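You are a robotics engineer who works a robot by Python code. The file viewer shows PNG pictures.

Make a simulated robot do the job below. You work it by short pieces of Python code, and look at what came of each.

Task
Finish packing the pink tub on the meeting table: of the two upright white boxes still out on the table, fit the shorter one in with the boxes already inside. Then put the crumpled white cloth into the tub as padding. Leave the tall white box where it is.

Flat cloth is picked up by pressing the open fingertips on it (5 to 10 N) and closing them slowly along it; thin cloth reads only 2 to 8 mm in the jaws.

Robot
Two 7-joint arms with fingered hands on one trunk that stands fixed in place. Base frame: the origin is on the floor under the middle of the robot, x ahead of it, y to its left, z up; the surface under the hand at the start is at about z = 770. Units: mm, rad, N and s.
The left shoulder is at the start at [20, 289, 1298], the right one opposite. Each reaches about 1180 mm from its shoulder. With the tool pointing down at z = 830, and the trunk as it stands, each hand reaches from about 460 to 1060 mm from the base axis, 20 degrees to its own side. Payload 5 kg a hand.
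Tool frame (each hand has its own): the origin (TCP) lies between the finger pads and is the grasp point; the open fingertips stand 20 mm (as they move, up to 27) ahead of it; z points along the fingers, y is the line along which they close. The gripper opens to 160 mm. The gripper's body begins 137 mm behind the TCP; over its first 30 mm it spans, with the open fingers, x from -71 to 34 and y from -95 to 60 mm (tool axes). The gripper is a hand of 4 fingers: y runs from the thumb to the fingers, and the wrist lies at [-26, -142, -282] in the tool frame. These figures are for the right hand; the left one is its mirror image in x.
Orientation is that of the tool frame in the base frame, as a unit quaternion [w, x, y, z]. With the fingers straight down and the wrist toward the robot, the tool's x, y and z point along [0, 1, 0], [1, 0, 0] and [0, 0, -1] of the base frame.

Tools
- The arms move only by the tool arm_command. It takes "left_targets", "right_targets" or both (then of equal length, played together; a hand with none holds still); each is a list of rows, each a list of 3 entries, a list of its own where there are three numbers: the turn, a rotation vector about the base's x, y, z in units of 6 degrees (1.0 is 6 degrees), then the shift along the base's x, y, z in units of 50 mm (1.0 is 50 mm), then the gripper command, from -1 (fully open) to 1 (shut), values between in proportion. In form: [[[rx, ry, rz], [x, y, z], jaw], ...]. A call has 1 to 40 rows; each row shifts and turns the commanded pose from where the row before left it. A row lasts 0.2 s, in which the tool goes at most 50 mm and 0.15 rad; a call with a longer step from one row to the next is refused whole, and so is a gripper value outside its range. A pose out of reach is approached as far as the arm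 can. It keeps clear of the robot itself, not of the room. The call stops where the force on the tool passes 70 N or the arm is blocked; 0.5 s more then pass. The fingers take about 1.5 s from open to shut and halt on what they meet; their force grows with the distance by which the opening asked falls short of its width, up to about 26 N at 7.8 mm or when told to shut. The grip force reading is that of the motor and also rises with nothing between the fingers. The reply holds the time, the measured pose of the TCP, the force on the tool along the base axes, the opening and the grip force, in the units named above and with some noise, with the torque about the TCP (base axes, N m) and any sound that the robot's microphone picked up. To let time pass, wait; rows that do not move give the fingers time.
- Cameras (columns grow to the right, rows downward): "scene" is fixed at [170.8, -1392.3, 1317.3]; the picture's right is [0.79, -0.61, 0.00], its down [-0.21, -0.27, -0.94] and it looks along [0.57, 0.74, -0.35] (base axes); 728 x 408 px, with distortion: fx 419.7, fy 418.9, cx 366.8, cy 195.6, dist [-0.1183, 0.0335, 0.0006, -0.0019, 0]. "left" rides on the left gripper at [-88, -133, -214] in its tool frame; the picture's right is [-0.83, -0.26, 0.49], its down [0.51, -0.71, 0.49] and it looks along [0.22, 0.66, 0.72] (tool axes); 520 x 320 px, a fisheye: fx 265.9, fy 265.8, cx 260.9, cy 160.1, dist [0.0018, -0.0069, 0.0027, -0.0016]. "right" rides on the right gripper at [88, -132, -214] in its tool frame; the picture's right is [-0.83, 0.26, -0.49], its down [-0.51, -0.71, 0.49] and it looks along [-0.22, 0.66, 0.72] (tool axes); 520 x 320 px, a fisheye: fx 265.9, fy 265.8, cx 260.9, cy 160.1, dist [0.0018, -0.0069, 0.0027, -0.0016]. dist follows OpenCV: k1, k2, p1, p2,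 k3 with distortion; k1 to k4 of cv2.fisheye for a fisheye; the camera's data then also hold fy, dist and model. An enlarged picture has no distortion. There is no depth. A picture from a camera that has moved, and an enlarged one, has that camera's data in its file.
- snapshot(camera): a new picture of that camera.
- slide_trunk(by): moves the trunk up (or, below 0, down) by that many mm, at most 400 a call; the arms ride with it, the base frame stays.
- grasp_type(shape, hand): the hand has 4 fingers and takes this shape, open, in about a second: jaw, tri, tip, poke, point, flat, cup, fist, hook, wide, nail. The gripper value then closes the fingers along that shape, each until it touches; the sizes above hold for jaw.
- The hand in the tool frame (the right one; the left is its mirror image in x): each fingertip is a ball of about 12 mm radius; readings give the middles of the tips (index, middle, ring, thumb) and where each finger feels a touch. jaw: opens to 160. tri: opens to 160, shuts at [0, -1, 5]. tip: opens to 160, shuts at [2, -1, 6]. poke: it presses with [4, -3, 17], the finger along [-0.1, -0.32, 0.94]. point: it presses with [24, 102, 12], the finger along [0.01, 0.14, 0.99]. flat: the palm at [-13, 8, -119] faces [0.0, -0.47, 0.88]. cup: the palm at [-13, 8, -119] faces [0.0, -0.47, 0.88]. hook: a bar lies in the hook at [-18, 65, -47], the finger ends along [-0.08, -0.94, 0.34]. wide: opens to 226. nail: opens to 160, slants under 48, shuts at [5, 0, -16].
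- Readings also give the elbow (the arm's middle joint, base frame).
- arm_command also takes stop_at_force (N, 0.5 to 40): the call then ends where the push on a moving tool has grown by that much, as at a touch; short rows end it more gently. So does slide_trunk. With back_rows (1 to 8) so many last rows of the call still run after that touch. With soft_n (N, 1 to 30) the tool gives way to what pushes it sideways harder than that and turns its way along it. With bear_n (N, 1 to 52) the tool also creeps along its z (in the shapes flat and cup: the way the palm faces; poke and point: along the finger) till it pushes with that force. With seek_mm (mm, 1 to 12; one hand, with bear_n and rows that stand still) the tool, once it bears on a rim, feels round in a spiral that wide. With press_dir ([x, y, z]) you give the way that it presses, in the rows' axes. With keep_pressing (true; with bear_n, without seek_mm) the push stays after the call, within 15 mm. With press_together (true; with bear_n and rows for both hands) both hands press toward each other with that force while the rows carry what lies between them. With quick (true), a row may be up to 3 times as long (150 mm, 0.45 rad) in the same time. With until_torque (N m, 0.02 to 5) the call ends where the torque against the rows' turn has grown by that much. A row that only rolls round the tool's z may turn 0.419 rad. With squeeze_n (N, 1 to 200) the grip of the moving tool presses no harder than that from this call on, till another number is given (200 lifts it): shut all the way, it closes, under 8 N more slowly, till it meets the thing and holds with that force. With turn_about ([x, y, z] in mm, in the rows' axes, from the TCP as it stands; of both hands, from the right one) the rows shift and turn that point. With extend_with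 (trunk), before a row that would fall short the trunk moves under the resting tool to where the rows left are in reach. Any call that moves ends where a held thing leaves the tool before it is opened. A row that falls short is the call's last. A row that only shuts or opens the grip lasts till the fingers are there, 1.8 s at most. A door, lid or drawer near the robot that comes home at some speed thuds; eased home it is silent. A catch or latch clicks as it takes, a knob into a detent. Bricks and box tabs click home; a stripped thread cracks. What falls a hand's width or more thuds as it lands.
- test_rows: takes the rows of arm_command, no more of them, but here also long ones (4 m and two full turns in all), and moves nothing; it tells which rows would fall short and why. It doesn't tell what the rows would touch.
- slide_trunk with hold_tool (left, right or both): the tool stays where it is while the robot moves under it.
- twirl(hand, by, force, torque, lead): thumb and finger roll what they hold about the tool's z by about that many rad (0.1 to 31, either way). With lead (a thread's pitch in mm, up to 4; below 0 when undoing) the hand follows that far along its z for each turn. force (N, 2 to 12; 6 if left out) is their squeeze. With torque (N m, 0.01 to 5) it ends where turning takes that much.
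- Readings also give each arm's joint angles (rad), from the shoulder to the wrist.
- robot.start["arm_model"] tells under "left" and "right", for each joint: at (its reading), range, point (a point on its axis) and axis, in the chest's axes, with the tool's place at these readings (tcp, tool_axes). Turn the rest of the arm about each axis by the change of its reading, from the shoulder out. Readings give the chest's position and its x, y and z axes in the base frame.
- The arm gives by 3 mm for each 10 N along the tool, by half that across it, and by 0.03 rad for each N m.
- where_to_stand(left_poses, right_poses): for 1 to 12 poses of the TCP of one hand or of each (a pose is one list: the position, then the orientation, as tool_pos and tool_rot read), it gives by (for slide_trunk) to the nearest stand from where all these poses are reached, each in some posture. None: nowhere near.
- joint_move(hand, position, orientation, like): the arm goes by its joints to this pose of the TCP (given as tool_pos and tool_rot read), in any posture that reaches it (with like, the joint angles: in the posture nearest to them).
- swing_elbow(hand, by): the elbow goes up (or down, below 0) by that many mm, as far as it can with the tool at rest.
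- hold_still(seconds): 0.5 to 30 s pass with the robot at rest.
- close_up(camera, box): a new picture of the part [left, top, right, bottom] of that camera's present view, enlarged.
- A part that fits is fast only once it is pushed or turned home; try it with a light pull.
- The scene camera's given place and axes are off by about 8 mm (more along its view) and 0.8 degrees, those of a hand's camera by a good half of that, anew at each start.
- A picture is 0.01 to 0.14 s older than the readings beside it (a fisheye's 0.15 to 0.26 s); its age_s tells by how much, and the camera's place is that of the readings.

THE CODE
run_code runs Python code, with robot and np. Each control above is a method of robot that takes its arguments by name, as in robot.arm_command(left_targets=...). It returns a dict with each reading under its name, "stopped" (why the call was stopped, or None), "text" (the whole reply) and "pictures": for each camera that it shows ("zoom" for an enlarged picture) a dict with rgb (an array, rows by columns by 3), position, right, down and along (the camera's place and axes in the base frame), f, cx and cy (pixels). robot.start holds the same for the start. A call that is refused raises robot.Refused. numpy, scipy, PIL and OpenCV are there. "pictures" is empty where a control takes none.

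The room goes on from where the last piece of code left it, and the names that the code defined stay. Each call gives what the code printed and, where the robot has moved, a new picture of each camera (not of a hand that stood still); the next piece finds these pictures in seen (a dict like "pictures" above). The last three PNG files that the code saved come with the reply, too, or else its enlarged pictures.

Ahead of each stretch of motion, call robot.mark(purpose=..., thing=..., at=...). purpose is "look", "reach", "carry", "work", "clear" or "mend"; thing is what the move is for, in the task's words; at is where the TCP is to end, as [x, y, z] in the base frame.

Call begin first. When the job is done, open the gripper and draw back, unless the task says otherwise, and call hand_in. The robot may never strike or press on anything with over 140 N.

Request:
begin()

```text
The code runs in /workdir/runs/start0.
time_s: 0.0
left_tool_pos: [595.8, -82.6, 1170.5]
left_tool_rot: [-0.002, 0.707, 0.707, 0.001]
left_wrist_force: [-0.4, 0.5, -0.4]
left_moment: [0.0, 0.0, 0.0]
left_grip_width: 159.7
left_grasp_force: 0.0
left_shape: jaw
left_fingertips: [[-10.9, 91.9, 4.8], [18.7, 92.2, 6.3], [47.9, 93.2, -0.4], [0.0, -93.4, 2.6]]
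left_joint angles: [2.442, 0.101, 1.04, 1.874, 1.646, 1.026, -1.449]
left_elbow: [321.0, 305.6, 1630.4]
right_tool_pos: [532.7, -639.4, 1255.9]
right_tool_rot: [0.0, 0.707, 0.707, -0.001]
right_wrist_force: [-0.6, -1.0, 0.4]
right_moment: [-0.06, -0.01, -0.02]
right_grip_width: 159.5
right_grasp_force: 0.2
right_shape: jaw
right_fingertips: [[10.6, 91.1, 4.8], [-18.2, 92.3, 5.4], [-48.4, 93.0, -0.1], [-0.7, -92.8, 2.8]]
right_joint angles: [2.594, -0.08, -1.152, 1.852, -1.852, 1.114, 1.513]
right_elbow: [267.1, -284.5, 1674.4]
trunk travel left (down, up): [-300.0, 390.0]
chest position: [7.7, -4.0, 1297.6]
chest axes: [[1.0, -0.0002, -0.0065], [0.0002, 1.0, 0.0029], [0.0065, -0.0029, 1.0]]
at 0 s; pictures: scene, right, left
```

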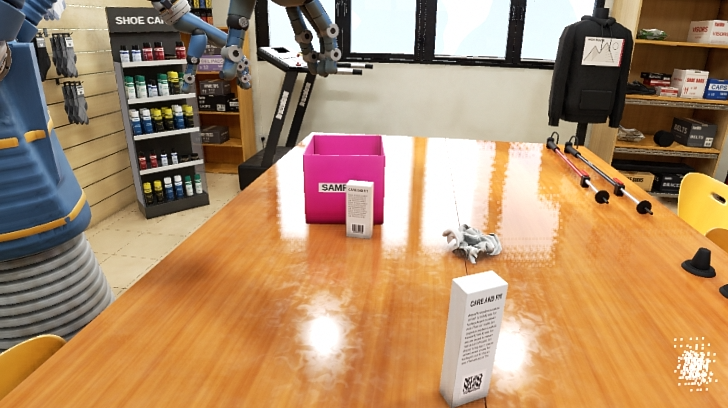

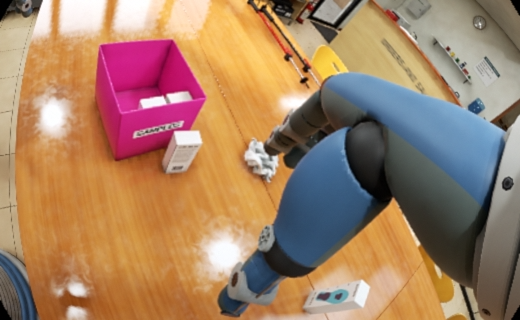

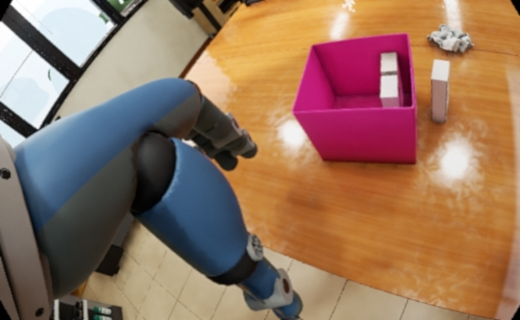

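```python
import numpy as np, cv2, json
from PIL import Image
print(robot.start.keys())
for k,p in robot.start['pictures'].items():
    print(k,{a:(b if a!='rgb' else b.shape) for a,b in p.items()})
print(json.dumps(robot.start['arm_model'],default=str))
z1=robot.close_up(camera='scene',box=[280,120,420,250])
z2=robot.close_up(camera='left',box=[280,15,490,175])
z3=robot.close_up(camera='right',box=[80,25,290,195])
for z in (z1,z2,z3):
    print({a:(b if a!='rgb' else b.shape) for a,b in z['pictures']['zoom'].items()})
```

```text
dict_keys(['stopped', 'text', 'time_s', 'left_tool_pos', 'left_tool_rot', 'left_wrist_force', 'left_moment', 'left_grip_width', 'left_grasp_force', 'left_shape', 'left_fingertips', 'left_joint angles', 'left_elbow', 'right_tool_pos', 'right_tool_rot', 'right_wrist_force', 'right_moment', 'right_grip_width', 'right_grasp_force', 'right_shape', 'right_fingertips', 'right_joint angles', 'right_elbow', 'trunk travel left (down, up)', 'chest position', 'chest axes', 'pictures', 'arm_model'])
scene {'position': array([  170.8, -1392.3,  1317.3]), 'right': array([ 0.7918, -0.6107,  0.    ]), 'down': array([-0.211 , -0.2736, -0.9384]), 'along': array([ 0.5731,  0.7431, -0.3455]), 'f': 419.7, 'cx': 366.8, 'cy': 195.6, 'fy': 418.9, 'dist': array([-0.1183,  0.0335,  0.0006, -0.0019,  0.    ]), 'model': 'radial', 'age_s': 0.07, 'rgb': (408, 728, 3)}
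right {'position': array([ 399. , -551.1, 1471.6]), 'right': array([ 0.2591, -0.8339,  0.4874]), 'down': array([-0.7085, -0.507 , -0.4908]), 'along': array([ 0.6563, -0.2182, -0.7222]), 'f': 265.9, 'cx': 260.9, 'cy': 160.1, 'fy': 265.8, 'dist': array([ 0.0018, -0.0069,  0.0027, -0.0016]), 'model': 'fisheye', 'age_s': 0.192, 'rgb': (320, 520, 3)}
left {'position': array([ 464.4, -169.5, 1383.8]), 'right': array([-0.2598, -0.8336, -0.4874]), 'down': array([-0.7089,  0.5074, -0.4899]), 'along': array([ 0.6556,  0.2183, -0.7228]), 'f': 265.9, 'cx': 260.9, 'cy': 160.1, 'fy': 265.8, 'dist': array([ 0.0018, -0.0069,  0.0027, -0.0016]), 'model': 'fisheye', 'age_s': 0.217, 'rgb': (320, 520, 3)}
{"left": {"at": [2.44084, 0.10158, 1.04109, 1.87379, 1.64619, 1.02573, -1.44845], "range": [[-1.15192, 2.96706], [-0.40143, 2.56563], [-2.56563, 2.56563], [0.03491, 2.51327], [-2.86234, 2.86234], [-2.00713, 2.00713], [-3.00197, 3.00197]], "point": [[11.6, 212.0, 0.4], [11.6, 292.8, 0.2], [97.0, 306.7, 102.7], [311.6, 309.3, 333.2], [368.2, 191.5, 293.7], [433.9, -47.4, 161.8], [467.5, -47.6, 118.2]], "axis": [[0.0, -1.0, 0.0029], [-0.7685, 0.0019, 0.6398], [-0.6365, -0.1035, -0.7643], [0.6305, 0.501, -0.5929], [-0.2341, 0.851, 0.4701], [0.7854, -0.1194, 0.6073], [-0.6113, 0.0039, 0.7914]], "slides": [false, false, false, false, false, false, false], "tcp": [579.7, -75.2, -118.4], "tool_axes": [[0.0004, 1.0, -0.0046], [0.9999, -0.0003, 0.0119], [0.0119, -0.0046, -0.9999]]}, "right": {"at": [2.59373, -0.08116, -1.15104, 1.85179, -1.85162, 1.11422, 1.5139], "range": [[-1.15192, 2.96706], [-0.40143, 2.56563], [-2.56563, 2.56563], [0.03491, 2.51327], [-2.86234, 2.86234], [-2.00713, 2.00713], [-3.00197, 3.00197]], "point": [[11.6, -204.5, 1.6], [11.6, -285.3, 1.8], [80.5, -274.1, 116.4], [254.7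, -279.5, 378.7], [305.8, -404.2, 356.2], [370.3, -656.2, 250.9], [403.9, -656.5, 207.4]], "axis": [[0.0, -1.0, 0.0029], [0.857, -0.0015, -0.5153], [0.5136, 0.0835, 0.854], [0.7656, 0.4047, -0.5], [0.2297, -0.8981, -0.3752], [0.7896, -0.0535, 0.6113], [0.612, -0.004, -0.7908]], "slides": [false, false, false, false, false, false, false], "tcp": [516.3, -631.3, -29.3], "tool_axes": [[-0.0002, 1.0, -0.0053], [0.9999, 0.0003, 0.0129], [0.0129, -0.0053, -0.9999]]}}
{'position': array([  170.8, -1392.3,  1317.3]), 'right': array([ 0.7918, -0.6107,  0.    ]), 'down': array([-0.211 , -0.2736, -0.9384]), 'along': array([ 0.5731,  0.7431, -0.3455]), 'f': 1307.0, 'cx': 416.7, 'cy': 237.8, 'age_s': 0.07, 'rgb': (409, 728, 3)}
{'position': array([ 464.4, -169.5, 1383.8]), 'right': array([-0.2598, -0.8336, -0.4874]), 'down': array([-0.7089,  0.5074, -0.4899]), 'along': array([ 0.6556,  0.2183, -0.7228]), 'f': 394.7, 'cx': -28.5, 'cy': 418.5, 'age_s': 0.217, 'rgb': (520, 520, 3)}
{'position': array([ 399. , -551.1, 1471.6]), 'right': array([ 0.2591, -0.8339,  0.4874]), 'down': array([-0.7085, -0.507 , -0.4908]), 'along': array([ 0.6563, -0.2182, -0.7222]), 'f': 502.9, 'cx': 459.2, 'cy': 391.8, 'age_s': 0.192, 'rgb': (520, 520, 3)}
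at 0 s; pictures: 002_zoom.png, 003_zoom.png, 004_zoom.png
```

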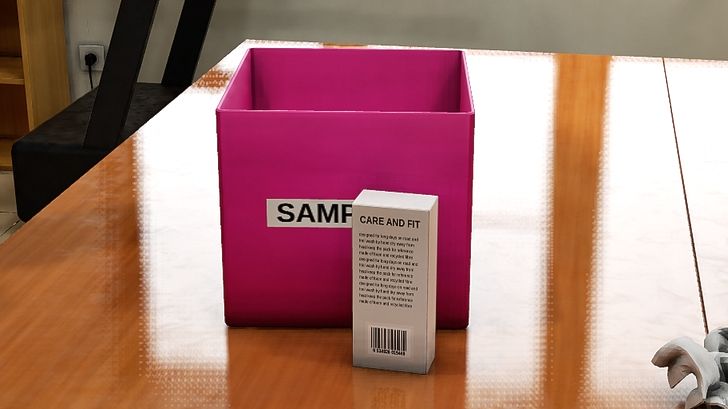

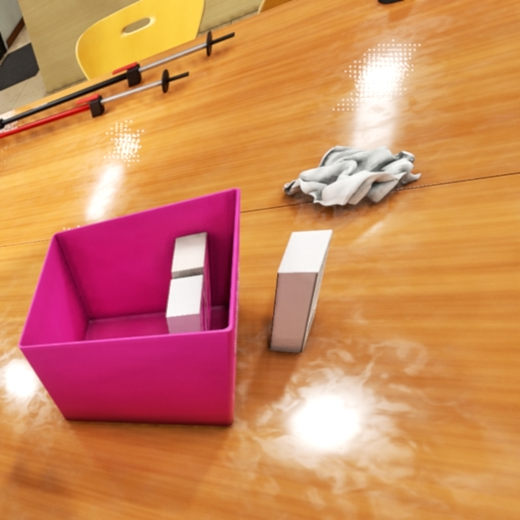

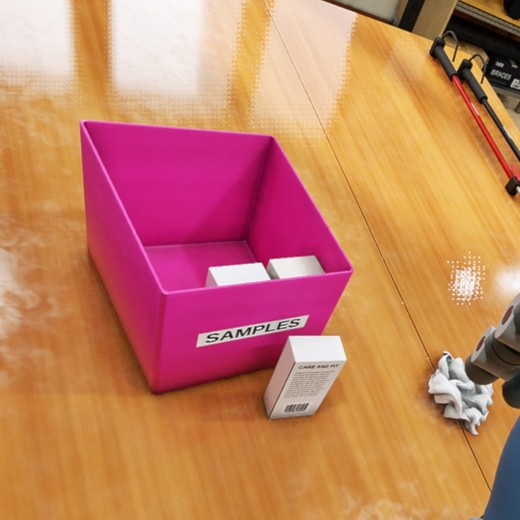

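```python
Z1,Z2,Z3=[z['pictures']['zoom'] for z in (z1,z2,z3)]
S0=robot.start['pictures']
def ray(p,u,v):
    m=p.get('model')
    if m=='radial':
        K=np.array([[p['f'],0,p['cx']],[0,p['fy'],p['cy']],[0,0,1]])
        x,y=cv2.undistortPoints(np.array([[[u,v]]],float),K,np.array(p['dist'],float))[0,0]
    elif m=='fisheye':
        K=np.array([[p['f'],0,p['cx']],[0,p['fy'],p['cy']],[0,0,1]])
        x,y=cv2.fisheye.undistortPoints(np.array([[[u,v]]],float),K,np.array(p['dist'],float))[0,0]
    else:
        x=(u-p['cx'])/p['f'];y=(v-p['cy'])/p['f']
    d=np.array(p['right'])*x+np.array(p['down'])*y+np.array(p['along'])
    return np.array(p['position'],float),d/np.linalg.norm(d)
def onz(p,u,v,z):
    o,d=ray(p,u,v); return o+d*(z-o[2])/d[2]
def tri(*obs):
    A=np.zeros((3,3));b=np.zeros(3);R=[]
    for p,u,v in obs:
        o,d=ray(p,u,v);M=np.eye(3)-np.outer(d,d);A+=M;b+=M@o;R.append((o,M))
    X=np.linalg.solve(A,b)
    return X,[round(float(np.linalg.norm(M@(X-o))),1) for o,M in R]
def proj(p,X):
    X=np.atleast_2d(X)-np.array(p['position'])
    c=np.stack([X@np.array(p['right']),X@np.array(p['down']),X@np.array(p['along'])],1)
    m=p.get('model')
    if m=='radial':
        K=np.array([[p['f'],0,p['cx']],[0,p['fy'],p['cy']],[0,0,1]])
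        return cv2.projectPoints(c,np.zeros(3),np.zeros(3),K,np.array(p['dist'],float))[0][:,0]
    if m=='fisheye':
        K=np.array([[p['f'],0,p['cx']],[0,p['fy'],p['cy']],[0,0,1]])
        return cv2.fisheye.projectPoints(c[None],np.zeros(3),np.zeros(3),K,np.array(p['dist'],float))[0][0]
    return np.stack([c[:,0]/c[:,2]*p['f']+p['cx'],c[:,1]/c[:,2]*p['f']+p['cy']],1)
np.set_printoptions(precision=1,suppress=True)
print('tub rim')
print('near-left',tri((Z1,216,110),(Z2,20,346),(Z3,163,293)))
print('A',tri((Z1,216,110),(Z2,235,332),(Z3,163,293)))
print('B',tri((Z1,475,113),(Z2,239,189),(Z3,353,271)))
print('C',tri((Z1,464,49),(Z2,53,235),(Z3,273,136)))
print('D',tri((Z1,249,47),(Z2,20,346),(Z3,81,121)))
print('A bottom',tri((Z1,225,326),(Z2,232,424),(Z3,155,393)))
print('box top')
print(tri((Z1,352,203),(Z2,319,272),(Z3,295,362)))
print(tri((Z1,431,210),(Z2,332,230),(Z3,347,360)))
print(tri((Z1,438,196),(Z2,292,232),(Z3,339,336)))
print(tri((Z1,363,190),(Z2,277,273),(Z3,289,336)))
print('box bottom')
print(tri((Z1,353,366),(Z2,302,352),(Z3,270,418)))
print('inner')
print(tri((Z2,167,317),(Z3,207,268)))
print(tri((Z2,171,279),(Z3,262,263)))
print(tri((Z2,172,273),(Z3,269,260)))
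print(tri((Z2,175,237),(Z3,315,256)))
print('cloth',tri((S0['scene'],472,243),(Z2,352,177),(Z3,460,392)))
print('tall',tri((S0['scene'],478,279),(S0['right'],356,293)))
```

```text
tub rim
near-left (array([ 822.3, -235.2,  967.3]), [18.1, 101.0, 107.6])
A (array([ 729.6, -357.1, 1005.8]), [10.1, 8.9, 3.9])
B (array([ 920.3, -497.5, 1000.1]), [11.7, 7.4, 4.6])
C (array([1072.5, -296.5, 1003.1]), [14.6, 7.8, 7.6])
D (array([ 880. , -161.8, 1010. ]), [12.4, 7.5, 7.1])
A bottom (array([ 732.5, -356.3,  793.4]), [4.0, 4.3, 4.9])
box top
(array([ 783.9, -496.2,  943. ]), [8.8, 6.4, 4.3])
(array([ 830.2, -549.2,  941. ]), [9.1, 6.6, 3.9])
(array([ 858.8, -523.9,  941.7]), [8.5, 5.6, 4.3])
(array([ 814.3, -471.2,  942.4]), [8.5, 6.6, 4.5])
box bottom
(array([ 784.7, -496.3,  787.6]), [5.3, 5.1, 4.4])
inner
(array([ 845.5, -344.2,  933.1]), [0.2, 0.2])
(array([ 905.1, -387.1,  930.6]), [0.3, 0.3])
(array([ 911.3, -392.6,  935. ]), [0.6, 0.6])
(array([ 969. , -434.9,  936.1]), [1.5, 1.5])
cloth (array([1016.8, -758.3,  798.9]), [6.8, 2.2, 4.6])
tall (array([  619.6, -1071. ,   987.1]), [6.3, 6.3])
at 0 s; pictures: none, as the robot has not moved
```

```python
z4=robot.close_up(camera='left',box=[365,40,465,135])
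z5=robot.close_up(camera='right',box=[125,80,220,180])
z6=robot.close_up(camera='scene',box=[430,205,520,275])
Z4,Z5,Z6=[z['pictures']['zoom'] for z in (z4,z5,z6)]
```

```text
at 0 s; pictures: 005_zoom.png, 006_zoom.png, 007_zoom.png
```

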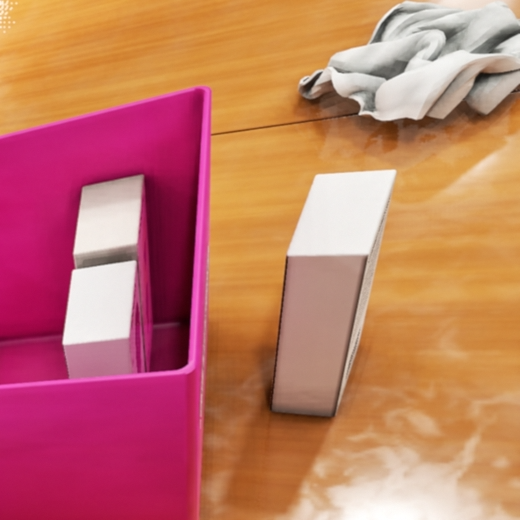

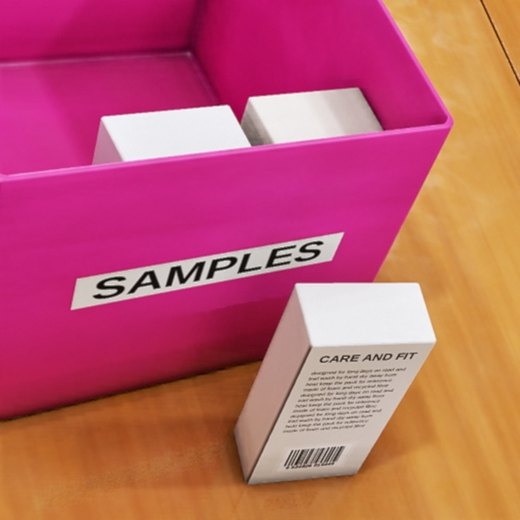

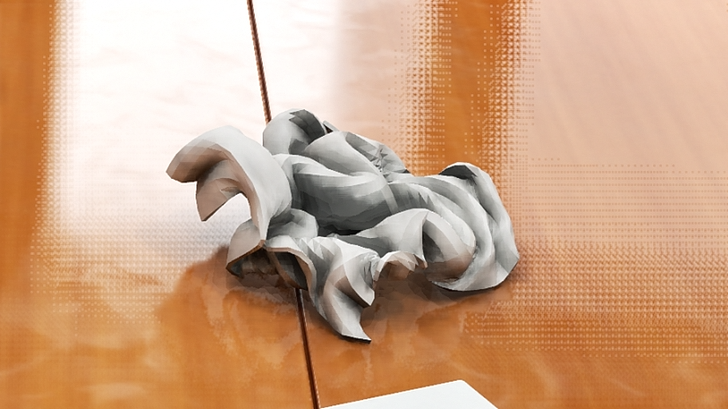

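```python
from scipy.optimize import least_squares
from scipy.spatial.transform import Rotation as Rot
def corr(p,c):
    q=dict(p);R=Rot.from_rotvec(c[3:6]).as_matrix()
    q['position']=np.array(p['position'])+c[:3]
    for k in('right','down','along'): q[k]=R@np.array(p[k])
    return q
def corner(b,i,j,z):
    cx,cy,a,L,W=b[:5]
    u=np.array([np.cos(a),np.sin(a)]);n=np.array([-np.sin(a),np.cos(a)])
    xy=np.array([cx,cy])+i*L/2*u+j*W/2*n
    return np.array([xy[0],xy[1],z])
# obs: (cam idx, pic, object, i, j, top?, u, v)
OB=[]
def add(ci,p,o,i,j,t,u,v): OB.append((ci,p,o,i,j,t,u,v))
# tub A(-,-) B(+,-) C(+,+) D(-,+)
for (ci,p,pts) in [(0,Z1,[(215,110),(476,113),(465,48.5),(248,46.5)]),(1,Z2,[(238,334),(241,188),(52,234),(18,346)]),(2,Z3,[(162,294),(355,272),(274,135),(79,120)])]:
    for (i,j),(u,v) in zip([(-1,-1),(1,-1),(1,1),(-1,1)],pts): add(ci,p,'tub',i,j,1,u,v)
add(0,Z1,'tub',-1,-1,0,224,327);add(0,Z1,'tub',1,-1,0,469,330)
add(1,Z2,'tub',-1,-1,0,234,425);add(1,Z2,'tub',-1,1,0,66,420);add(2,Z3,'tub',-1,-1,0,155,394)
for (ci,p,pts) in [(0,Z1,[(352,203),(431,210),(438,196),(363,190)]),(1,Z4,[(366,255),(396,170),(316,174),(287,255)]),(2,Z5,[(309,347),(436,342),(419,283),(296,283)])]:
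    for (i,j),(u,v) in zip([(-1,-1),(1,-1),(1,1),(-1,1)],pts): add(ci,p,'box',i,j,1,u,v)
add(0,Z1,'box',-1,-1,0,353,366);add(0,Z1,'box',1,-1,0,427,375)
add(1,Z4,'box',-1,-1,0,333,417);add(1,Z4,'box',-1,1,0,272,411);add(2,Z5,'box',-1,-1,0,247,484)
for (i,j),(u,v) in zip([(-1,-1),(1,-1),(1,1),(-1,1)],[(129,339),(136,261),(73,269),(63,344)]): add(1,Z4,'in1',i,j,1,u,v)
add(2,Z5,'in1',-1,1,1,102,116);add(2,Z5,'in1',1,1,1,229,105)
for (i,j),(u,v) in zip([(-1,-1),(1,-1),(1,1),(-1,1)],[(138,244),(144,175),(82,186),(74,254)]): add(1,Z4,'in2',i,j,1,u,v)
add(2,Z5,'in2',-1,1,1,249,97);add(2,Z5,'in2',1,1,1,358,88)
names=['tub','box','in1','in2']
x0=np.r_[[900,-328,-.63,240,250,1000],[822,-510,-.85,70,38,940],[862,-382,-.63,72,40,935],[925,-430,-.63,72,40,935],770,np.zeros(18)]
def unpack(x):
    return {n:x[6*k:6*k+6] for k,n in enumerate(names)},x[24],[x[25+6*k:31+6*k] for k in range(3)]
def res(x,zs=5):
    O,zt,C=unpack(x);r=[]
    for ci,p,o,i,j,t,u,v in OB:
        X=corner(O[o],i,j,O[o][5] if t else zt)
        w=2.0 if o=='tub' else 1.2
        r+=list((proj(corr(p,C[ci]),X)[0]-[u,v])/w)
    for ci,c in enumerate(C):
        s=1 if ci==0 else .55
        r+=list(c[:3]/(6*s))+list(c[3:]/(0.010*s))
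    r.append((zt-770)/zs)
    return np.array(r)
for zs in (100,3):
    s=least_squares(res,x0,x_scale='jac',args=(zs,));O,zt,C=unpack(s.x)
    print('zs',zs,'cost',s.cost,'zt',zt)
    for n in names: print(n,O[n][[0,1,3,4,5]],np.degrees(O[n][2]).round(1))
    for c in C: print(c[:3],np.degrees(c[3:]).round(2).tolist())
print(res(s.x)[:2*len(OB)].reshape(-1,2).T)
```

```text
zs 100 cost 21.701007588686807 zt 767.0311568836954
tub [ 908.6 -326.7  238.9  260.6  986.9] -37.3
box [ 826.2 -513.7   69.9   38.8  926.2] -50.2
in1 [ 866.3 -381.9   69.5   39.4  925.7] -37.6
in2 [ 929.8 -430.6   69.3   39.9  930.8] -37.2
[ 1.5  2.9 -4.4] [-1.16, 0.04, 0.16]
[0.9 1.9 1.8] [-0.03, 0.36, -0.01]
[-1.4 -2.7 -0.4] [0.08, 0.11, -0.03]
zs 3 cost 21.81813359766083 zt 769.2886965055217
tub [ 907.3 -327.1  238.3  259.9  988.7] -37.3
box [ 825.2 -513.6   69.8   38.7  928. ] -50.2
in1 [ 865.2 -382.2   69.3   39.3  927.5] -37.6
in2 [ 928.5 -430.8   69.1   39.8  932.6] -37.2
[ 2.   4.2 -4.1] [-1.12, 0.02, 0.18]
[0.8 1.4 2.2] [-0.06, 0.34, -0.03]
[-1.4 -2.7 -0.1] [0.09, 0.1, -0.02]
[[-0.  -0.4 -0.2  0.1 -2.1 -0.1  0.7 -0.1  0.5  0.3  0.1  0.1  0.4 -0.1
   0.  -0.4 -0.7 -0.  -1.   0.8  0.3  0.7 -0.3  0.6 -0.3  1.3  0.1 -0.1
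  -0.9  0.   0.1  0.9 -1.4 -0.7 -0.5  0.3  0.3 -0.3 -0.3  0.2 -0.2  0.1
   0.7 -0.1 -0.1  0.4]
 [ 0.3  0.1  0.4  0.2 -1.9 -0.8 -0.1  1.1  0.9  0.2 -0.1 -0.3  0.5  0.1
   0.9  0.6  1.4  0.3  0.2 -0.1 -0.5 -0.3 -0.5  0.4  0.5 -1.2 -0.1  0.8
   0.9 -0.1 -0.6 -0.1  0.  -0.6 -1.1 -0.4  0.9  0.4  0.3 -0.  -0.4 -0.3
   1.2  0.1  0.1 -0.7]]
at 0 s; pictures: none, as the robot has not moved
```

```python
CS,CL,CR=C
z7=robot.close_up(camera='left',box=[420,15,485,65])
z8=robot.close_up(camera='right',box=[230,125,295,195])
z9=robot.close_up(camera='scene',box=[150,0,360,100])
Z7,Z8,Z9=[z['pictures']['zoom'] for z in (z7,z8,z9)]
```

```text
at 0 s; pictures: 008_zoom.png, 009_zoom.png, 010_zoom.png
```

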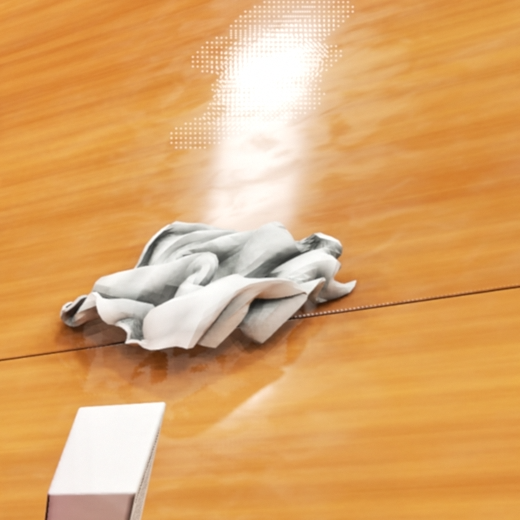

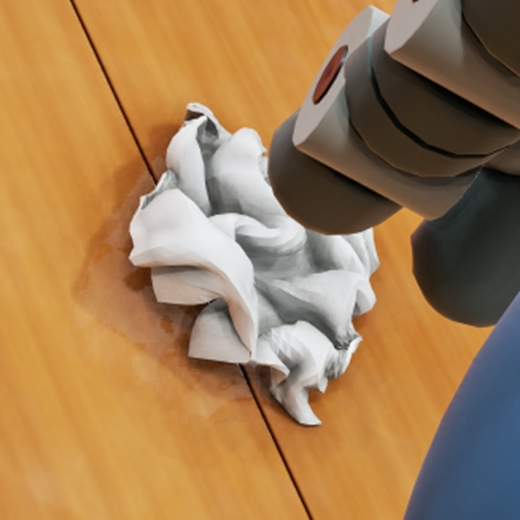

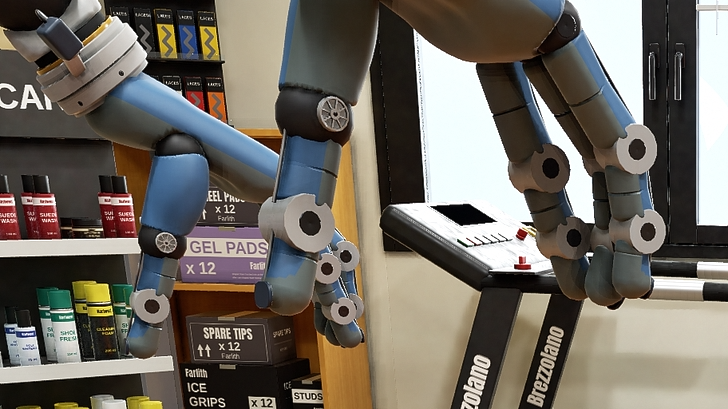

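```python
s6,l7,r8=corr(Z6,CS),corr(Z7,CL),corr(Z8,CR)
print('tip near',tri((s6,370,341),(l7,356,283),(r8,320,424)))
print('tip far',tri((l7,65,310),(r8,195,105)))
print('flap1',tri((s6,167,173),(l7,190,348),(r8,131,262)))
print('flap2',tri((s6,202,220),(l7,214,347),(r8,157,302)))
print('flap3',tri((s6,227,266),(l7,261,343),(r8,189,357)))
print('fold',tri((s6,263,240),(l7,308,293),(r8,252,360)))
print('knob',tri((l7,208,258),(r8,235,222)))
print('top',tri((s6,345,180),(l7,270,228),(r8,320,280)))
print('back',tri((s6,470,165),(l7,175,223)))
# visual hull
def poly_mask(pts,shape):
    m=np.zeros(shape,np.uint8);cv2.fillPoly(m,[np.array(pts,np.int32)],1);return m
m6=poly_mask([(166,173),(182,148),(205,132),(230,125),(262,146),(266,124),(285,111),(305,109),(335,127),(385,143),(412,174),(440,175),(450,164),(470,162),(490,176),(510,215),(519,260),(503,283),(470,292),(440,289),(425,268),(390,265),(376,295),(362,315),(371,342),(340,337),(318,312),(305,290),(285,283),(270,262),(245,262),(240,277),(226,268),(230,240),(250,218),(243,194),(203,221),(196,200),(196,181),(180,182)],(409,728))
m7=poly_mask([(60,315),(65,303),(90,293),(100,278),(135,266),(150,238),(175,221),(205,224),(245,232),(275,222),(298,240),(320,232),(341,242),(341,262),(334,280),(357,281),(348,295),(305,307),(262,344),(240,328),(215,348),(150,350),(125,342),(125,331),(98,317),(72,326)],(520,520))
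m8=poly_mask([(188,103),(205,105),(230,133),(250,127),(265,145),(330,160),(372,225),(379,265),(370,280),(375,303),(352,320),(362,340),(340,375),(308,395),(321,424),(300,424),(270,390),(270,366),(189,358),(193,325),(212,302),(157,303),(150,267),(130,262),(131,220),(143,197),(167,168),(168,148)],(520,520))
g=np.mgrid[880:1150:4,-900:-620:4,770:880:4].reshape(3,-1).T.astype(float)
ok=np.ones(len(g),bool)
for p,m in((s6,m6),(l7,m7),(r8,m8)):
    m=cv2.dilate(m,np.ones((7,7),np.uint8))
    uv=np.round(proj(p,g)).astype(int)
    ins=(uv[:,0]>=0)&(uv[:,0]<m.shape[1])&(uv[:,1]>=0)&(uv[:,1]<m.shape[0])
    o=np.zeros(len(g),bool);o[ins]=m[uv[ins,1],uv[ins,0]]>0;ok&=o
H=g[ok];print(H.min(0),H.max(0),H.mean(0))
for x in range(1120,930,-8):
    print(x,' '.join('%2d'%(H[(H[:,0]==x)&(H[:,1]==y)][:,2].max()-770) if ((H[:,0]==x)&(H[:,1]==y)).any() else ' .' for y in range(-660,-880,-8)))
print('tall',onz(corr(S0['scene'],CS),452,407,770),onz(corr(S0['scene'],CS),488,396,770))
# right thumb outline in the plane of the hand
s9=corr(Z9,CS)
def ony(p,u,v,y):
    o,d=ray(p,u,v);return o+d*(y-o[1])/d[1]
T=np.array(robot.start['right_tool_pos'])
for nm,(u,v) in dict(tip=(290,290),j1=(297,225),j2=(313,118),base=(330,20)).items():
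    X=ony(s9,u,v,T[1]);print(nm,'tool y,z',X[0]-T[0],T[2]-X[2])
```

```text
tip near (array([ 964.6, -826.8,  770.4]), [0.2, 0.8, 0.6])
tip far (array([1084.7, -704. ,  790.5]), [0.7, 0.7])
flap1 (array([ 964.3, -702.3,  803.4]), [0.1, 0.1, 0.1])
flap2 (array([ 966.1, -724.7,  787.1]), [0.1, 0.7, 0.7])
flap3 (array([ 955. , -751. ,  777.3]), [0.4, 0.4, 0.6])
fold (array([ 951.7, -773.2,  802.4]), [0.5, 0.6, 0.2])
knob (array([ 990. , -731.6,  841.9]), [4.7, 4.7])
top (array([ 996.5, -783.3,  826.5]), [4.2, 5.5, 1.7])
back (array([1081.4, -788.5,  808.6]), [0.7, 0.7])
[ 912. -836.  770.] [1116. -692.  858.] [1014.8 -760.4  799.8]
1120  .  .  .  .  .  .  .  .  .  .  .  .  .  .  .  .  .  .  .  .  .  .  .  .  .  .  .  .
1112  .  .  .  .  .  .  .  .  .  .  0  0  0  4  0  0  4  4  .  .  .  .  .  .  .  .  .  .
1104  .  .  .  .  .  .  .  4  4  4  8  8  8  8  8  8 16 12  0  .  .  .  .  .  .  .  .  .
1096  .  .  .  .  .  . 16 12  8 12 16 12 16 16 16 28 24 20 16  .  .  .  .  .  .  .  .  .
1088  .  .  .  .  .  . 24 20 16 24 24 20 16 20 28 36 32 24 20 16  .  .  .  .  .  .  .  .
1080  .  .  .  .  . 28 28 28 24 32 32 28 24 24 28 36 36 32 28 24 12  .  .  .  .  .  .  .
1072  .  .  .  .  . 36 32 32 32 36 36 36 32 28 28 36 40 36 32 24 20  8  .  .  .  .  .  .
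1064  .  .  .  .  . 40 40 40 36 40 40 40 40 36 32 36 44 40 32 24 20 12  .  .  .  .  .  .
1056  .  .  .  .  . 40 44 44 44 44 44 44 44 40 36 36 40 40 32 28 20 12  .  .  .  .  .  .
1048  .  .  .  .  . 40 44 48 48 48 48 48 48 48 44 40 44 40 32 28 24 12  4  .  .  .  .  .
1040  .  .  .  .  . 40 48 52 52 52 52 52 52 52 52 48 44 40 36 32 28 20  .  .  .  .  .  .
1032  .  .  .  .  . 32 48 52 56 56 56 56 56 56 60 56 48 40 40 36 32 24  .  .  .  .  .  .
1024  .  .  .  .  . 36 44 52 60 60 64 60 60 60 60 56 48 48 44 40 32  8  .  .  .  .  .  .
1016  .  .  .  .  . 40 40 52 60 64 68 64 64 64 64 56 52 52 48 40 28 16  .  .  .  .  .  .
1008  .  .  .  .  . 44 44 44 56 64 68 72 68 68 64 64 60 56 48 36 28 20  .  .  .  .  .  .
1000  .  .  .  .  . 48 52 52 48 64 72 76 76 72 68 68 64 52 44 36 32  .  .  .  .  .  .  .
992  .  .  .  . 40 48 52 56 56 52 68 76 80 76 76 68 60 48 44 40 36  .  .  .  .  .  .  .
984  .  .  .  .  . 44 52 56 60 60 68 76 80 84 76 64 56 52 48 44 32  .  .  .  .  .  .  .
976  .  .  .  .  . 44 52 56 64 64 64 72 84 84 72 64 60 56 48 40 32  .  .  .  .  .  .  .
968  .  .  .  .  . 36 48 56 64 68 68 68 80 80 72 68 64 56 48 32  4  .  .  .  .  .  .  .
960  .  .  .  .  .  . 44 56 64 68 76 76 72 80 76 72 64 56 36 16  8  .  .  .  .  .  .  .
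952  .  .  .  .  .  .  . 52 60 68 76 80 80 76 76 68 60 28 20 16  .  .  .  .  .  .  .  .
944  .  .  .  .  .  .  .  . 60 68 76 80 84 84 76 64 36 28 20  .  .  .  .  .  .  .  .  .
936  .  .  .  .  .  .  .  .  .  . 76 80 88 84 68 44 36  .  .  .  .  .  .  .  .  .  .  .
tall [  576.6 -1094.4   770. ] [  639.8 -1116.3   770. ]
tip tool y,z -91.55062442867029 4.537872667308875
j1 tool y,z -84.26540801057615 -27.82636228755746
j2 tool y,z -70.22709515534166 -79.7433714952274
base tool y,z -56.490832372309114 -126.04043709372331
at 0 s; pictures: none, as the robot has not moved
```

```python
from scipy.spatial.transform import Slerp
from scipy.interpolate import CubicSpline, PchipInterpolator
def Rq(q): return Rot.from_quat([q[1],q[2],q[3],q[0]])
def qR(R): q=R.as_quat(); return [float(q[3]),float(q[0]),float(q[1]),float(q[2])]
R0=Rot.from_matrix(np.array([[0,1,0],[1,0,0],[0,0,-1]],float).T)
def ori(yaw,a=0,b=0):
    # yaw: heading of tool y (deg); a,b: rise of tool x and tool y per unit length
    y=np.array([np.cos(np.radians(yaw))*np.sqrt(1-b*b),np.sin(np.radians(yaw))*np.sqrt(1-b*b),b])
    x0=np.array([-np.sin(np.radians(yaw)),np.cos(np.radians(yaw)),0]);z0=np.cross(x0,y)
    s=a/(-z0[2]);x=x0*np.sqrt(1-s*s)-z0*s
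    return Rot.from_matrix(np.stack([x,y,np.cross(x,y)],1))
def jaw(op): return float(np.clip(1-op/80,-1,1))
state=dict(robot.start)
def cur(): return np.array(state['right_tool_pos'],float),Rq(state['right_tool_rot'])
def rows_from(P,Rs,J):
    return [[((Rs[i]*Rs[i-1].inv()).as_rotvec()/np.radians(6)).tolist(),((P[i]-P[i-1])/50).tolist(),float(J[i])] for i in range(1,len(P))]
def ease(n):
    t=np.linspace(0,1,n+1);v=np.minimum(1,np.minimum((np.arange(n)+.7)/3,(n-np.arange(n)-.3)/3));return np.r_[0,np.cumsum(v)]/v.sum()
def bez(ctrl,R1,j0,j1,n,rspan=(0,1),jspan=(0,1),start=None):
    p0,Ra=start if start else cur()
    c=np.array([p0]+[np.array(k,float) for k in ctrl]);from math import comb
    t=np.linspace(0,1,400);m=len(c)-1
    B=sum(comb(m,k)*(t**k*(1-t)**(m-k))[:,None]*c[k] for k in range(m+1))
    L=np.r_[0,np.cumsum(np.linalg.norm(np.diff(B,axis=0),axis=1))];L/=L[-1]
    s=ease(n);P=np.stack([np.interp(s,L,B[:,k]) for k in range(3)],1)
    f=lambda sp:np.clip((s-sp[0])/(sp[1]-sp[0]),0,1)
    Rs=Slerp([0,1],Rot.concatenate([Ra,R1]))(f(rspan))
    return P,Rs,j0+(j1-j0)*f(jspan)
def lim(rows): return max(np.linalg.norm(r[1])*50 for r in rows),max(np.linalg.norm(r[0])*np.radians(6) for r in rows)
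def show(r):
    global state
    state.update({k:v for k,v in r.items() if k!='pictures'})
    print('stopped',r['stopped'])
    for k in r:
        if k.startswith('right') or k in('time_s','chest position') or 'sound' in k or 'touch' in k: print(' ',k,r[k])
tub=O['tub'];U=np.array([np.cos(tub[2]),np.sin(tub[2]),0]);N=np.array([-U[1],U[0],0])
def tubp(u,n,z): return np.array([tub[0],tub[1],z])+u*U+n*N
def totub(X): d=np.array(X)-[tub[0],tub[1],0]; return np.stack([d@U,d@N,d[...,2]],-1)
Rpick=ori(-50.2);Ppick=np.array([825.2,-513.6,908])+4*Rpick.as_matrix()[:,0]
Rplace=ori(52.7);Pplace=tubp(-68,-40,912)
print(Ppick,Pplace)
seg=[bez([Ppick+[-60,-30,230],Ppick+[0,0,70]],Rpick,-1,jaw(100),14,rspan=(0,.9))]
rows=rows_from(*seg[0]);print(lim(rows))
def long(p0,Ra,p1,Rb,j): return [((Rb*Ra.inv()).as_rotvec()/np.radians(6)).tolist(),((p1-p0)/50).tolist(),j]
up=np.array([0,0,1.])
way=[(Ppick+70*up,Rpick),(Ppick,Rpick),(Ppick+250*up,Rpick),(Pplace+246*up,Rplace),(Pplace,Rplace),(Pplace+130*up,Rplace)]
t=rows+[long(*way[i],*way[i+1],0) for i in range(len(way)-1)]
print(robot.test_rows(right_targets=t)['text'])
for a,b in[(.56,.14),(.6,.14),(.5,.2),(.55,.2)]:
    Rc=ori(-71,a,b);Pc=np.array([1020,-760,800.]);w=Pc+Rc.apply([-26,-142,-282])
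    print(a,b,w,np.linalg.norm(w[:2]-[19,-289]),robot.where_to_stand(right_poses=[list(Pc)+qR(Rc)])['text'])
```

```text
[ 828.3 -511.   908. ] [ 829.  -317.8  912. ]
(np.float64(38.167135948967626), np.float64(0.08539546003054811))
right hand would fall short: row 11, 12, 13, 14, 15, 16, 17 (row 11: the arm would meet the other arm; short by 19.0 mm and 0.035 rad; another posture of the arm reaches the last pose; with extend_with the robot looks for a place from which the rows are in reach)
right fingertips at the last pose, as now bent (base frame): [[874.0, -236.0, 1040.0], [898.0, -254.0, 1039.0], [922.0, -271.0, 1045.0], [771.0, -390.0, 1041.0]]
0.56 0.14 [ 793.2 -657.1  995.8] 857.2817431434648 by: None
0.6 0.14 [ 783.6 -661.8  986.6] 850.6403457355757 by: None
0.5 0.2 [ 802.6 -639.2  996.2] 858.276038865496 by: None
0.55 0.2 [ 790.4 -645.6  986. ] 849.879005655083 by: None
at 0 s; pictures: scene
```

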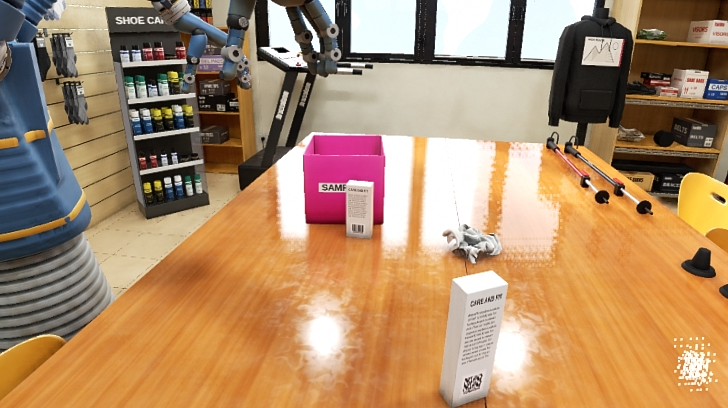

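```python
AM=robot.start['arm_model']
def fk(hand,q,dz=0):
    m=AM[hand];R=np.eye(3);t=np.zeros(3);pts=[]
    for i in range(7):
        p=np.array(m['point'][i]);a=np.array(m['axis'][i]);a=a/np.linalg.norm(a)
        pts.append(R@p+t)
        Ri=Rot.from_rotvec(a*(q[i]-m['at'][i])).as_matrix()
        t=t+R@(p-Ri@p);R=R@Ri
    Ax=np.array(robot.start['chest axes']).T;c=np.array(robot.start['chest position'])+[0,0,dz]
    return c+Ax@(R@np.array(m['tcp'])+t),Rot.from_matrix(Ax@R@np.array(m['tool_axes']).T),np.array([c+Ax@p for p in pts])
print(fk('right',robot.start['right_joint angles'])[0],fk('left',robot.start['left_joint angles'])[0])
print(fk('left',robot.start['left_joint angles'])[2])
for q4 in(.035,.1,.2,.3,.5):
    q=np.array(AM['right']['at']);q[3]=q4;p=fk('right',q)[2];print(q4,np.linalg.norm(p[5]-p[1]))
for a,b,P in[(.6,.2,(1015,-758,800)),(.65,.14,(1015,-758,800)),(.65,.2,(1015,-758,800)),(.7,.2,(1015,-758,800)),(.75,.2,(1015,-758,800)),(0,.5,(1015,-758,800)),(0,.6,(1015,-758,800)),(.3,.5,(1015,-758,800))]:
    best=None
    for yaw in range(-90,-20,2):
        Rc=ori(yaw,a,b);w=np.array(P)+Rc.apply([-26,-142,-282]);d=np.linalg.norm(w[:2]-[19,-289])
        if best is None or d<best[0]: best=(d,yaw,w,Rc)
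    print(a,b,best[:3],robot.where_to_stand(right_poses=[list(P)+qR(best[3])])['text'])
```

```text
[ 523.  -636.1 1263. ] [ 586.9  -78.4 1175.3]
[[  19.3  208.  1298.5]
 [  19.4  288.8 1298.6]
 [ 105.3  302.3 1400.7]
 [ 321.2  304.  1630. ]
 [ 377.6  186.4 1589.7]
 [ 442.6  -51.9 1456.4]
 [ 475.9  -51.9 1412.7]]
0.035 861.0943472309052
0.1 862.4022384431411
0.2 862.6384251244908
0.3 860.7218308831436
0.5 850.4549355565391
0.6 0.2 (np.float64(836.4455294829639), -72, array([ 775.4, -646. ,  974.4])) by: None
0.65 0.14 (np.float64(836.0618877990428), -76, array([ 775.7, -644.5,  973.9])) by: None
0.65 0.2 (np.float64(828.3324172619946), -74, array([ 767.4, -643.9,  961.4])) by: None
0.7 0.2 (np.float64(820.1509015829306), -76, array([ 759.6, -641.5,  946.7])) by: None
0.75 0.2 (np.float64(811.9895670296277), -78, array([ 751.8, -638.7,  929.9])) by: -300.0
0 0.5 (np.float64(835.6828954595518), -30, array([ 773.4, -648.5,  973.2])) by: None
0 0.6 (np.float64(816.918352738227), -30, array([ 757.1, -639.1,  940.4])) by: -300.0
0.3 0.5 (np.float64(822.0561172192166), -52, array([ 764.4, -635.6,  950.3])) by: None
at 0 s; pictures: scene
```

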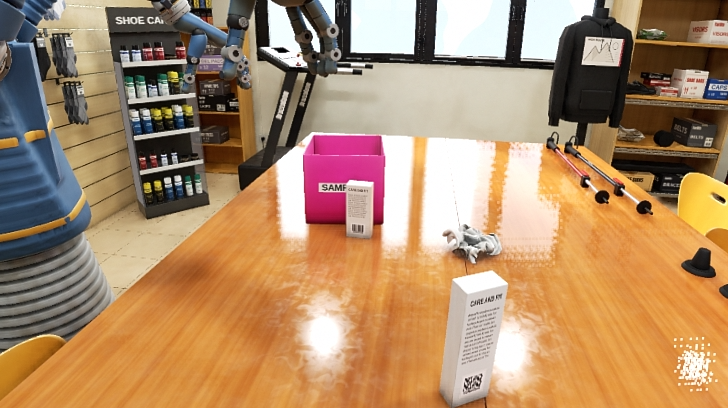

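```python
def short(t): return t.split('\nright fingertips')[0].split('\nleft fingertips')[0]
n=len(t)
for dy in(60,120,180,250):
    s=np.diff(ease(10))
    L=[[[0,0,0],[0,dy*k/50,0],-1] for k in s]+[[[0,0,0],[0,0,0],-1]]*(n-10)
    print(dy,short(robot.test_rows(right_targets=t,left_targets=L)['text']))
p0,Ra=cur()
for a,b in[(.5,.14),(.56,.14),(.6,.14),(.65,.14),(.6,.2),(.7,.14)]:
    Rc=ori(-73,a,b);Pc=np.array([1015,-758,800.+290]);w=Pc+Rc.apply([-26,-142,-282])
    tt=[long(p0,Ra,Pc+[-120,50,60],Rc,-1),long(Pc+[-120,50,60],Rc,Pc,Rc,-1)]
    print(a,b,np.linalg.norm(w-[19,-289,1299]).round(),short(robot.test_rows(right_targets=tt)['text']))
```

```text
60 right hand would fall short: row 11, 12, 13, 14, 15, 16 (row 11: the arm would meet the other arm; short by 5.0 mm and 0.017 rad; another posture of the arm reaches the last pose; with extend_with the robot looks for a place from which the rows are in reach)
120 right hand would fall short: row 12, 13, 14, 15, 16 (row 12: joint 2, 7 at its end (1 is at the shoulder); short by 20.0 mm and 0.035 rad; another posture of the arm reaches the last pose; with extend_with the robot looks for a place from which the rows are in reach)
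180 right hand would fall short: row 12, 13, 14, 15, 16 (row 12: joint 2, 7 at its end (1 is at the shoulder); short by 20.0 mm and 0.035 rad; another posture of the arm reaches the last pose; with extend_with the robot looks for a place from which the rows are in reach)
250 right hand would fall short: row 12, 13, 14, 15, 16 (row 12: joint 2, 7 at its end (1 is at the shoulder); short by 20.0 mm and 0.035 rad; another posture of the arm reaches the last pose; with extend_with the robot looks for a place from which the rows are in reach)
0.5 0.14 863.0 right hand would fall short: row 1, 2 (row 1: joint 7 at its end (1 is at the shoulder); short by 18.0 mm and 0.07 rad; another posture of the arm reaches the last pose; with extend_with the robot looks for a place from which the rows are in reach)
0.56 0.14 852.0 every row is in reach
0.6 0.14 845.0 every row is in reach
0.65 0.14 837.0 every row is in reach
0.6 0.2 837.0 every row is in reach
0.7 0.14 830.0 every row is in reach
at 0 s; pictures: scene
```

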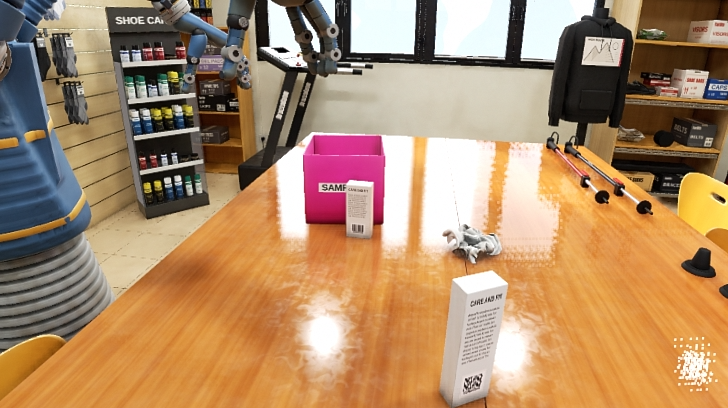

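```python
lo,hi=np.array(AM['right']['range']).T
OFF=np.array(robot.start['right_tool_pos'])-fk('right',robot.start['right_joint angles'])[0]
def ik(P,R,q0,dz=0,w=0.02,qref=None):
    qref=q0 if qref is None else qref
    def f(q):
        p,Rr,_=fk('right',q,dz)
        return np.r_[(p+OFF-P)/300,(Rr*R.inv()).as_rotvec(),w*(q-qref)]
    s=least_squares(f,np.clip(q0,lo+1e-3,hi-1e-3),bounds=(lo,hi),max_nfev=60)
    return s.x,np.linalg.norm(s.fun[:6])
rng=np.random.default_rng(0)
def family(P,R,dz=0,n=60):
    out=[]
    for k in range(n):
        q,e=ik(P,R,rng.uniform(lo,hi),dz,w=0.003)
        if e<.004: out.append(np.r_[q,fk('right',q,dz)[2][3],np.minimum(q-lo,hi-q).min()])
    out=np.array(sorted(out,key=lambda r:(r[5]>0,r[9])))
    for r in out[::max(1,len(out)//16)]: print('  ',np.round(r[:7],2).tolist(),r[7:10].round(),'margin %.2f'%r[10])
    return out
print('pick');F1=family(Ppick,Rpick)
print('place');F2=family(Pplace,Rplace)
print('cloth');F3=family(np.array([1015,-758,800.]),ori(-73,.6,.14),-290)
```

```text
pick
   [0.87, -0.19, -2.57, 1.38, 2.34, -1.41, 0.27] [ 377. -223. 1037.] margin 0.00
   [1.02, 0.74, 2.25, 1.38, -2.65, -1.58, 1.28] [ 328. -570. 1135.] margin 0.21
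   [1.42, 0.84, 1.58, 1.38, -2.3, -1.38, 1.53] [ 340. -599. 1250.] margin 0.56
   [1.59, 0.83, 1.31, 1.38, -2.18, -1.29, 1.61] [ 347. -595. 1295.] margin 0.68
   [1.79, 0.76, 0.96, 1.38, -2.02, -1.14, 1.7] [ 359. -576. 1354.] margin 0.84
   [1.92, 0.67, 0.71, 1.38, -1.89, -1.01, 1.76] [ 371. -550. 1397.] margin 0.97
   [1.93, -0.26, -0.69, 1.38, 0.74, -0.3, 0.31] [ 439. -198. 1426.] margin 0.15
   [2.05, 0.49, 0.36, 1.38, -1.66, -0.79, 1.82] [ 390. -488. 1454.] margin 0.89
   [2.01, -0.13, -0.47, 1.38, -0.03, -0.24, 0.91] [ 435. -249. 1462.] margin 0.28
   [2.09, 0.09, -0.18, 1.38, -1.0, -0.37, 1.63] [ 423. -335. 1488.] margin 0.49
   [0.97, 0.7, 2.35, 1.38, 0.43, 1.61, -1.92] [ 327. -560. 1117.] margin 0.21
   [1.37, 0.84, 1.65, 1.38, 0.81, 1.41, -1.64] [ 338. -599. 1237.] margin 0.60
   [1.42, 0.84, 1.57, 1.38, 0.84, 1.38, -1.61] [ 340. -599. 1251.] margin 0.62
   [1.52, 0.84, 1.42, 1.38, 0.91, 1.33, -1.57] [ 344. -598. 1277.] margin 0.68
   [1.94, 0.65, 0.67, 1.38, 1.28, 0.99, -1.38] [ 373. -544. 1405.] margin 1.02
   [1.92, -0.26, -0.7, 1.38, -2.37, 0.31, -2.85] [ 439. -195. 1424.] margin 0.14
   [2.0, 0.58, 0.51, 1.38, 1.37, 0.89, -1.35] [ 381. -519. 1431.] margin 0.97
   [1.99, -0.17, -0.55, 1.38, -2.86, 0.25, -2.48] [ 437. -230. 1451.] margin 0.00
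   [1.99, -0.17, -0.55, 1.38, -2.86, 0.25, -2.48] [ 437. -230. 1451.] margin 0.00
   [2.04, 0.5, 0.37, 1.38, 1.47, 0.8, -1.33] [ 389. -491. 1452.] margin 0.90
   [2.07, 0.03, -0.26, 1.38, 2.33, 0.31, -1.63] [ 427. -311. 1484.] margin 0.43
   [2.1, 0.25, 0.03, 1.38, 1.8, 0.53, -1.35] [ 411. -400. 1487.] margin 0.65
place
   [1.12, 0.69, 2.18, 1.16, -1.65, -1.17, -0.63] [ 356. -551. 1159.] margin 0.38
   [1.33, 0.75, 1.78, 1.16, -1.38, -0.99, -0.64] [ 360. -570. 1221.] margin 0.79
   [1.48, 0.76, 1.49, 1.16, -1.18, -0.87, -0.69] [ 366. -572. 1265.] margin 1.08
   [1.59, 0.74, 1.28, 1.16, -1.01, -0.8, -0.74] [ 371. -568. 1296.] margin 1.13
   [1.65, 0.73, 1.18, 1.16, -0.92, -0.76, -0.78] [ 374. -564. 1312.] margin 1.13
   [1.8, 0.65, 0.85, 1.16, -0.56, -0.65, -0.95] [ 385. -541. 1362.] margin 1.06
   [1.91, 0.55, 0.57, 1.16, -0.16, -0.6, -1.19] [ 397. -508. 1401.] margin 0.95
   [1.89, -0.13, -0.63, 1.16, 1.54, -1.1, -1.94] [ 452. -254. 1411.] margin 0.28
   [2.0, 0.34, 0.16, 1.16, 0.53, -0.65, -1.6] [ 419. -433. 1444.] margin 0.74
   [2.01, 0.29, 0.08, 1.16, 0.66, -0.68, -1.67] [ 423. -416. 1448.] margin 0.69
   [2.0, 0.17, -0.11, 1.16, 0.95, -0.77, -1.8] [ 433. -370. 1452.] margin 0.57
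   [0.97, 0.56, 2.55, 1.16, 1.23, 1.36, 2.47] [ 357. -511. 1104.] margin 0.01
   [1.12, 0.69, 2.18, 1.16, 1.49, 1.17, 2.51] [ 356. -551. 1159.] margin 0.38
   [1.16, 0.7, 2.11, 1.16, 1.54, 1.14, 2.51] [ 356. -556. 1170.] margin 0.46
   [1.35, 0.76, 1.74, 1.16, 1.79, 0.98, 2.49] [ 361. -571. 1227.] margin 0.51
   [1.61, 0.74, 1.25, 1.16, 2.16, 0.78, 2.39] [ 371. -567. 1301.] margin 0.61
   [1.63, 0.74, 1.21, 1.16, 2.2, 0.77, 2.37] [ 373. -565. 1308.] margin 0.63
   [1.7, 0.71, 1.08, 1.16, 2.32, 0.72, 2.32] [ 377. -559. 1327.] margin 0.55
   [1.89, 0.58, 0.64, 1.16, 2.86, 0.61, 2.03] [ 394. -518. 1391.] margin 0.00
   [1.94, -0.05, -0.48, 1.16, -1.75, 1.0, 1.21] [ 448. -285. 1430.] margin 0.35
   [2.0, 0.14, -0.16, 1.16, -2.12, 0.8, 1.31] [ 435. -357. 1451.] margin 0.54
cloth
   [1.41, 0.75, 1.97, 0.68, -2.49, -0.84, 1.57] [ 366. -571.  967.] margin 0.37
   [1.65, 0.76, 1.29, 0.68, -2.11, -0.71, 1.75] [ 366. -573. 1026.] margin 0.64
   [1.7, 0.15, -1.15, 0.68, 1.37, -0.42, 0.54] [ 455. -387. 1049.] margin 0.55
   [1.78, 0.2, -0.87, 0.68, 0.96, -0.32, 0.66] [ 447. -405. 1077.] margin 0.60
   [1.85, 0.28, -0.57, 0.68, 0.33, -0.25, 0.99] [ 435. -432. 1099.] margin 0.64
   [1.91, 0.41, -0.17, 0.68, -0.64, -0.27, 1.57] [ 415. -474. 1111.] margin 0.64
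   [1.29, 0.23, -2.38, 0.68, -0.69, 0.83, -2.36] [ 440. -414.  914.] margin 0.19
   [1.25, 0.65, 2.54, 0.68, 0.31, 0.92, -1.77] [ 377. -545.  921.] margin 0.03
   [1.36, 0.73, 2.13, 0.68, 0.55, 0.87, -1.62] [ 368. -566.  953.] margin 0.43
   [1.47, 0.76, 1.81, 0.68, 0.73, 0.82, -1.53] [ 365. -574.  980.] margin 0.64
   [1.56, 0.77, 1.55, 0.68, 0.88, 0.77, -1.46] [ 364. -576. 1004.] margin 0.64
   [1.58, 0.77, 1.49, 0.68, 0.91, 0.75, -1.44] [ 364. -576. 1009.] margin 0.64
   [1.6, 0.77, 1.43, 0.68, 0.95, 0.74, -1.43] [ 365. -575. 1014.] margin 0.64
   [1.68, 0.75, 1.21, 0.68, 1.08, 0.69, -1.38] [ 367. -572. 1033.] margin 0.64
   [1.8, 0.7, 0.81, 0.68, 1.34, 0.58, -1.31] [ 375. -557. 1066.] margin 0.64
   [1.86, 0.64, 0.54, 0.68, 1.55, 0.49, -1.29] [ 383. -540. 1086.] margin 0.64
   [1.84, 0.26, -0.63, 0.68, -2.66, 0.26, -2.24] [ 437. -426. 1095.] margin 0.20
   [1.86, 0.29, -0.55, 0.68, -2.86, 0.25, -2.13] [ 434. -434. 1100.] margin 0.00
   [1.91, 0.46, -0.03, 0.68, 2.23, 0.31, -1.44] [ 408. -489. 1110.] margin 0.63
at 0 s; pictures: none, as the robot has not moved
```

```python
Ppre=Ppick+[0,0,120]
qpre,e=ik(Ppre,Rpick,np.array([2.05,0.55,0.45,1.38,-1.7,-0.85,1.8]),w=0.003);print(qpre.round(2).tolist(),e)
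q0=np.array(state['right_joint angles'])
tips=np.array([[11,92,5],[-19,92,6],[-48,93,0],[0,-93,3]])
for s in np.linspace(0,1,11):
    p,R,pts=fk('right',q0+s*(qpre-q0));p=p+OFF
    T=totub(p+R.apply(tips))
    print(round(s,1),p,'elbow',pts[3],'tips n max',T[:,1].max().round(),'z min',T[:,2].min().round())
```

```text
[2.2, 0.57, 0.48, 1.41, -1.61, -0.96, 1.64] 4.159052428397382e-06
0.0 [ 532.7 -639.4 1255.9] elbow [ 264.7 -285.2 1673.9] tips n max -411.0 z min 1251.0
0.1 [ 588.1 -647.1 1196.5] elbow [ 283.1 -311.6 1660.5] tips n max -385.0 z min 1190.0
0.2 [ 641.2 -643.5 1142.1] elbow [ 299.6 -337.1 1645.4] tips n max -353.0 z min 1136.0
0.3 [ 690.5 -630.6 1095.2] elbow [ 313.9 -361.8 1628.8] tips n max -316.0 z min 1091.0
0.4 [ 734.6 -611.1 1057.4] elbow [ 326.1 -385.7 1611.2] tips n max -278.0 z min 1051.0
0.5 [ 772.  -588.2 1029.8] elbow [ 335.9 -408.8 1592.9] tips n max -243.0 z min 1021.0
0.6 [ 801.7 -565.1 1012.6] elbow [ 343.4 -431.4 1574.1] tips n max -215.0 z min 1001.0
0.7 [ 822.8 -544.4 1005. ] elbow [ 348.5 -453.4 1555.2] tips n max -196.0 z min 993.0
0.8 [ 834.5 -528.  1006. ] elbow [ 351.2 -474.9 1536.3] tips n max -187.0 z min 995.0
0.9 [ 836.3 -516.8 1014.1] elbow [ 351.5 -496.1 1517.6] tips n max -187.0 z min 1006.0
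1.0 [ 828.3 -511.  1028. ] elbow [ 349.4 -517.1 1499.3] tips n max -173.0 z min 1022.0
at 0 s; pictures: none, as the robot has not moved
```

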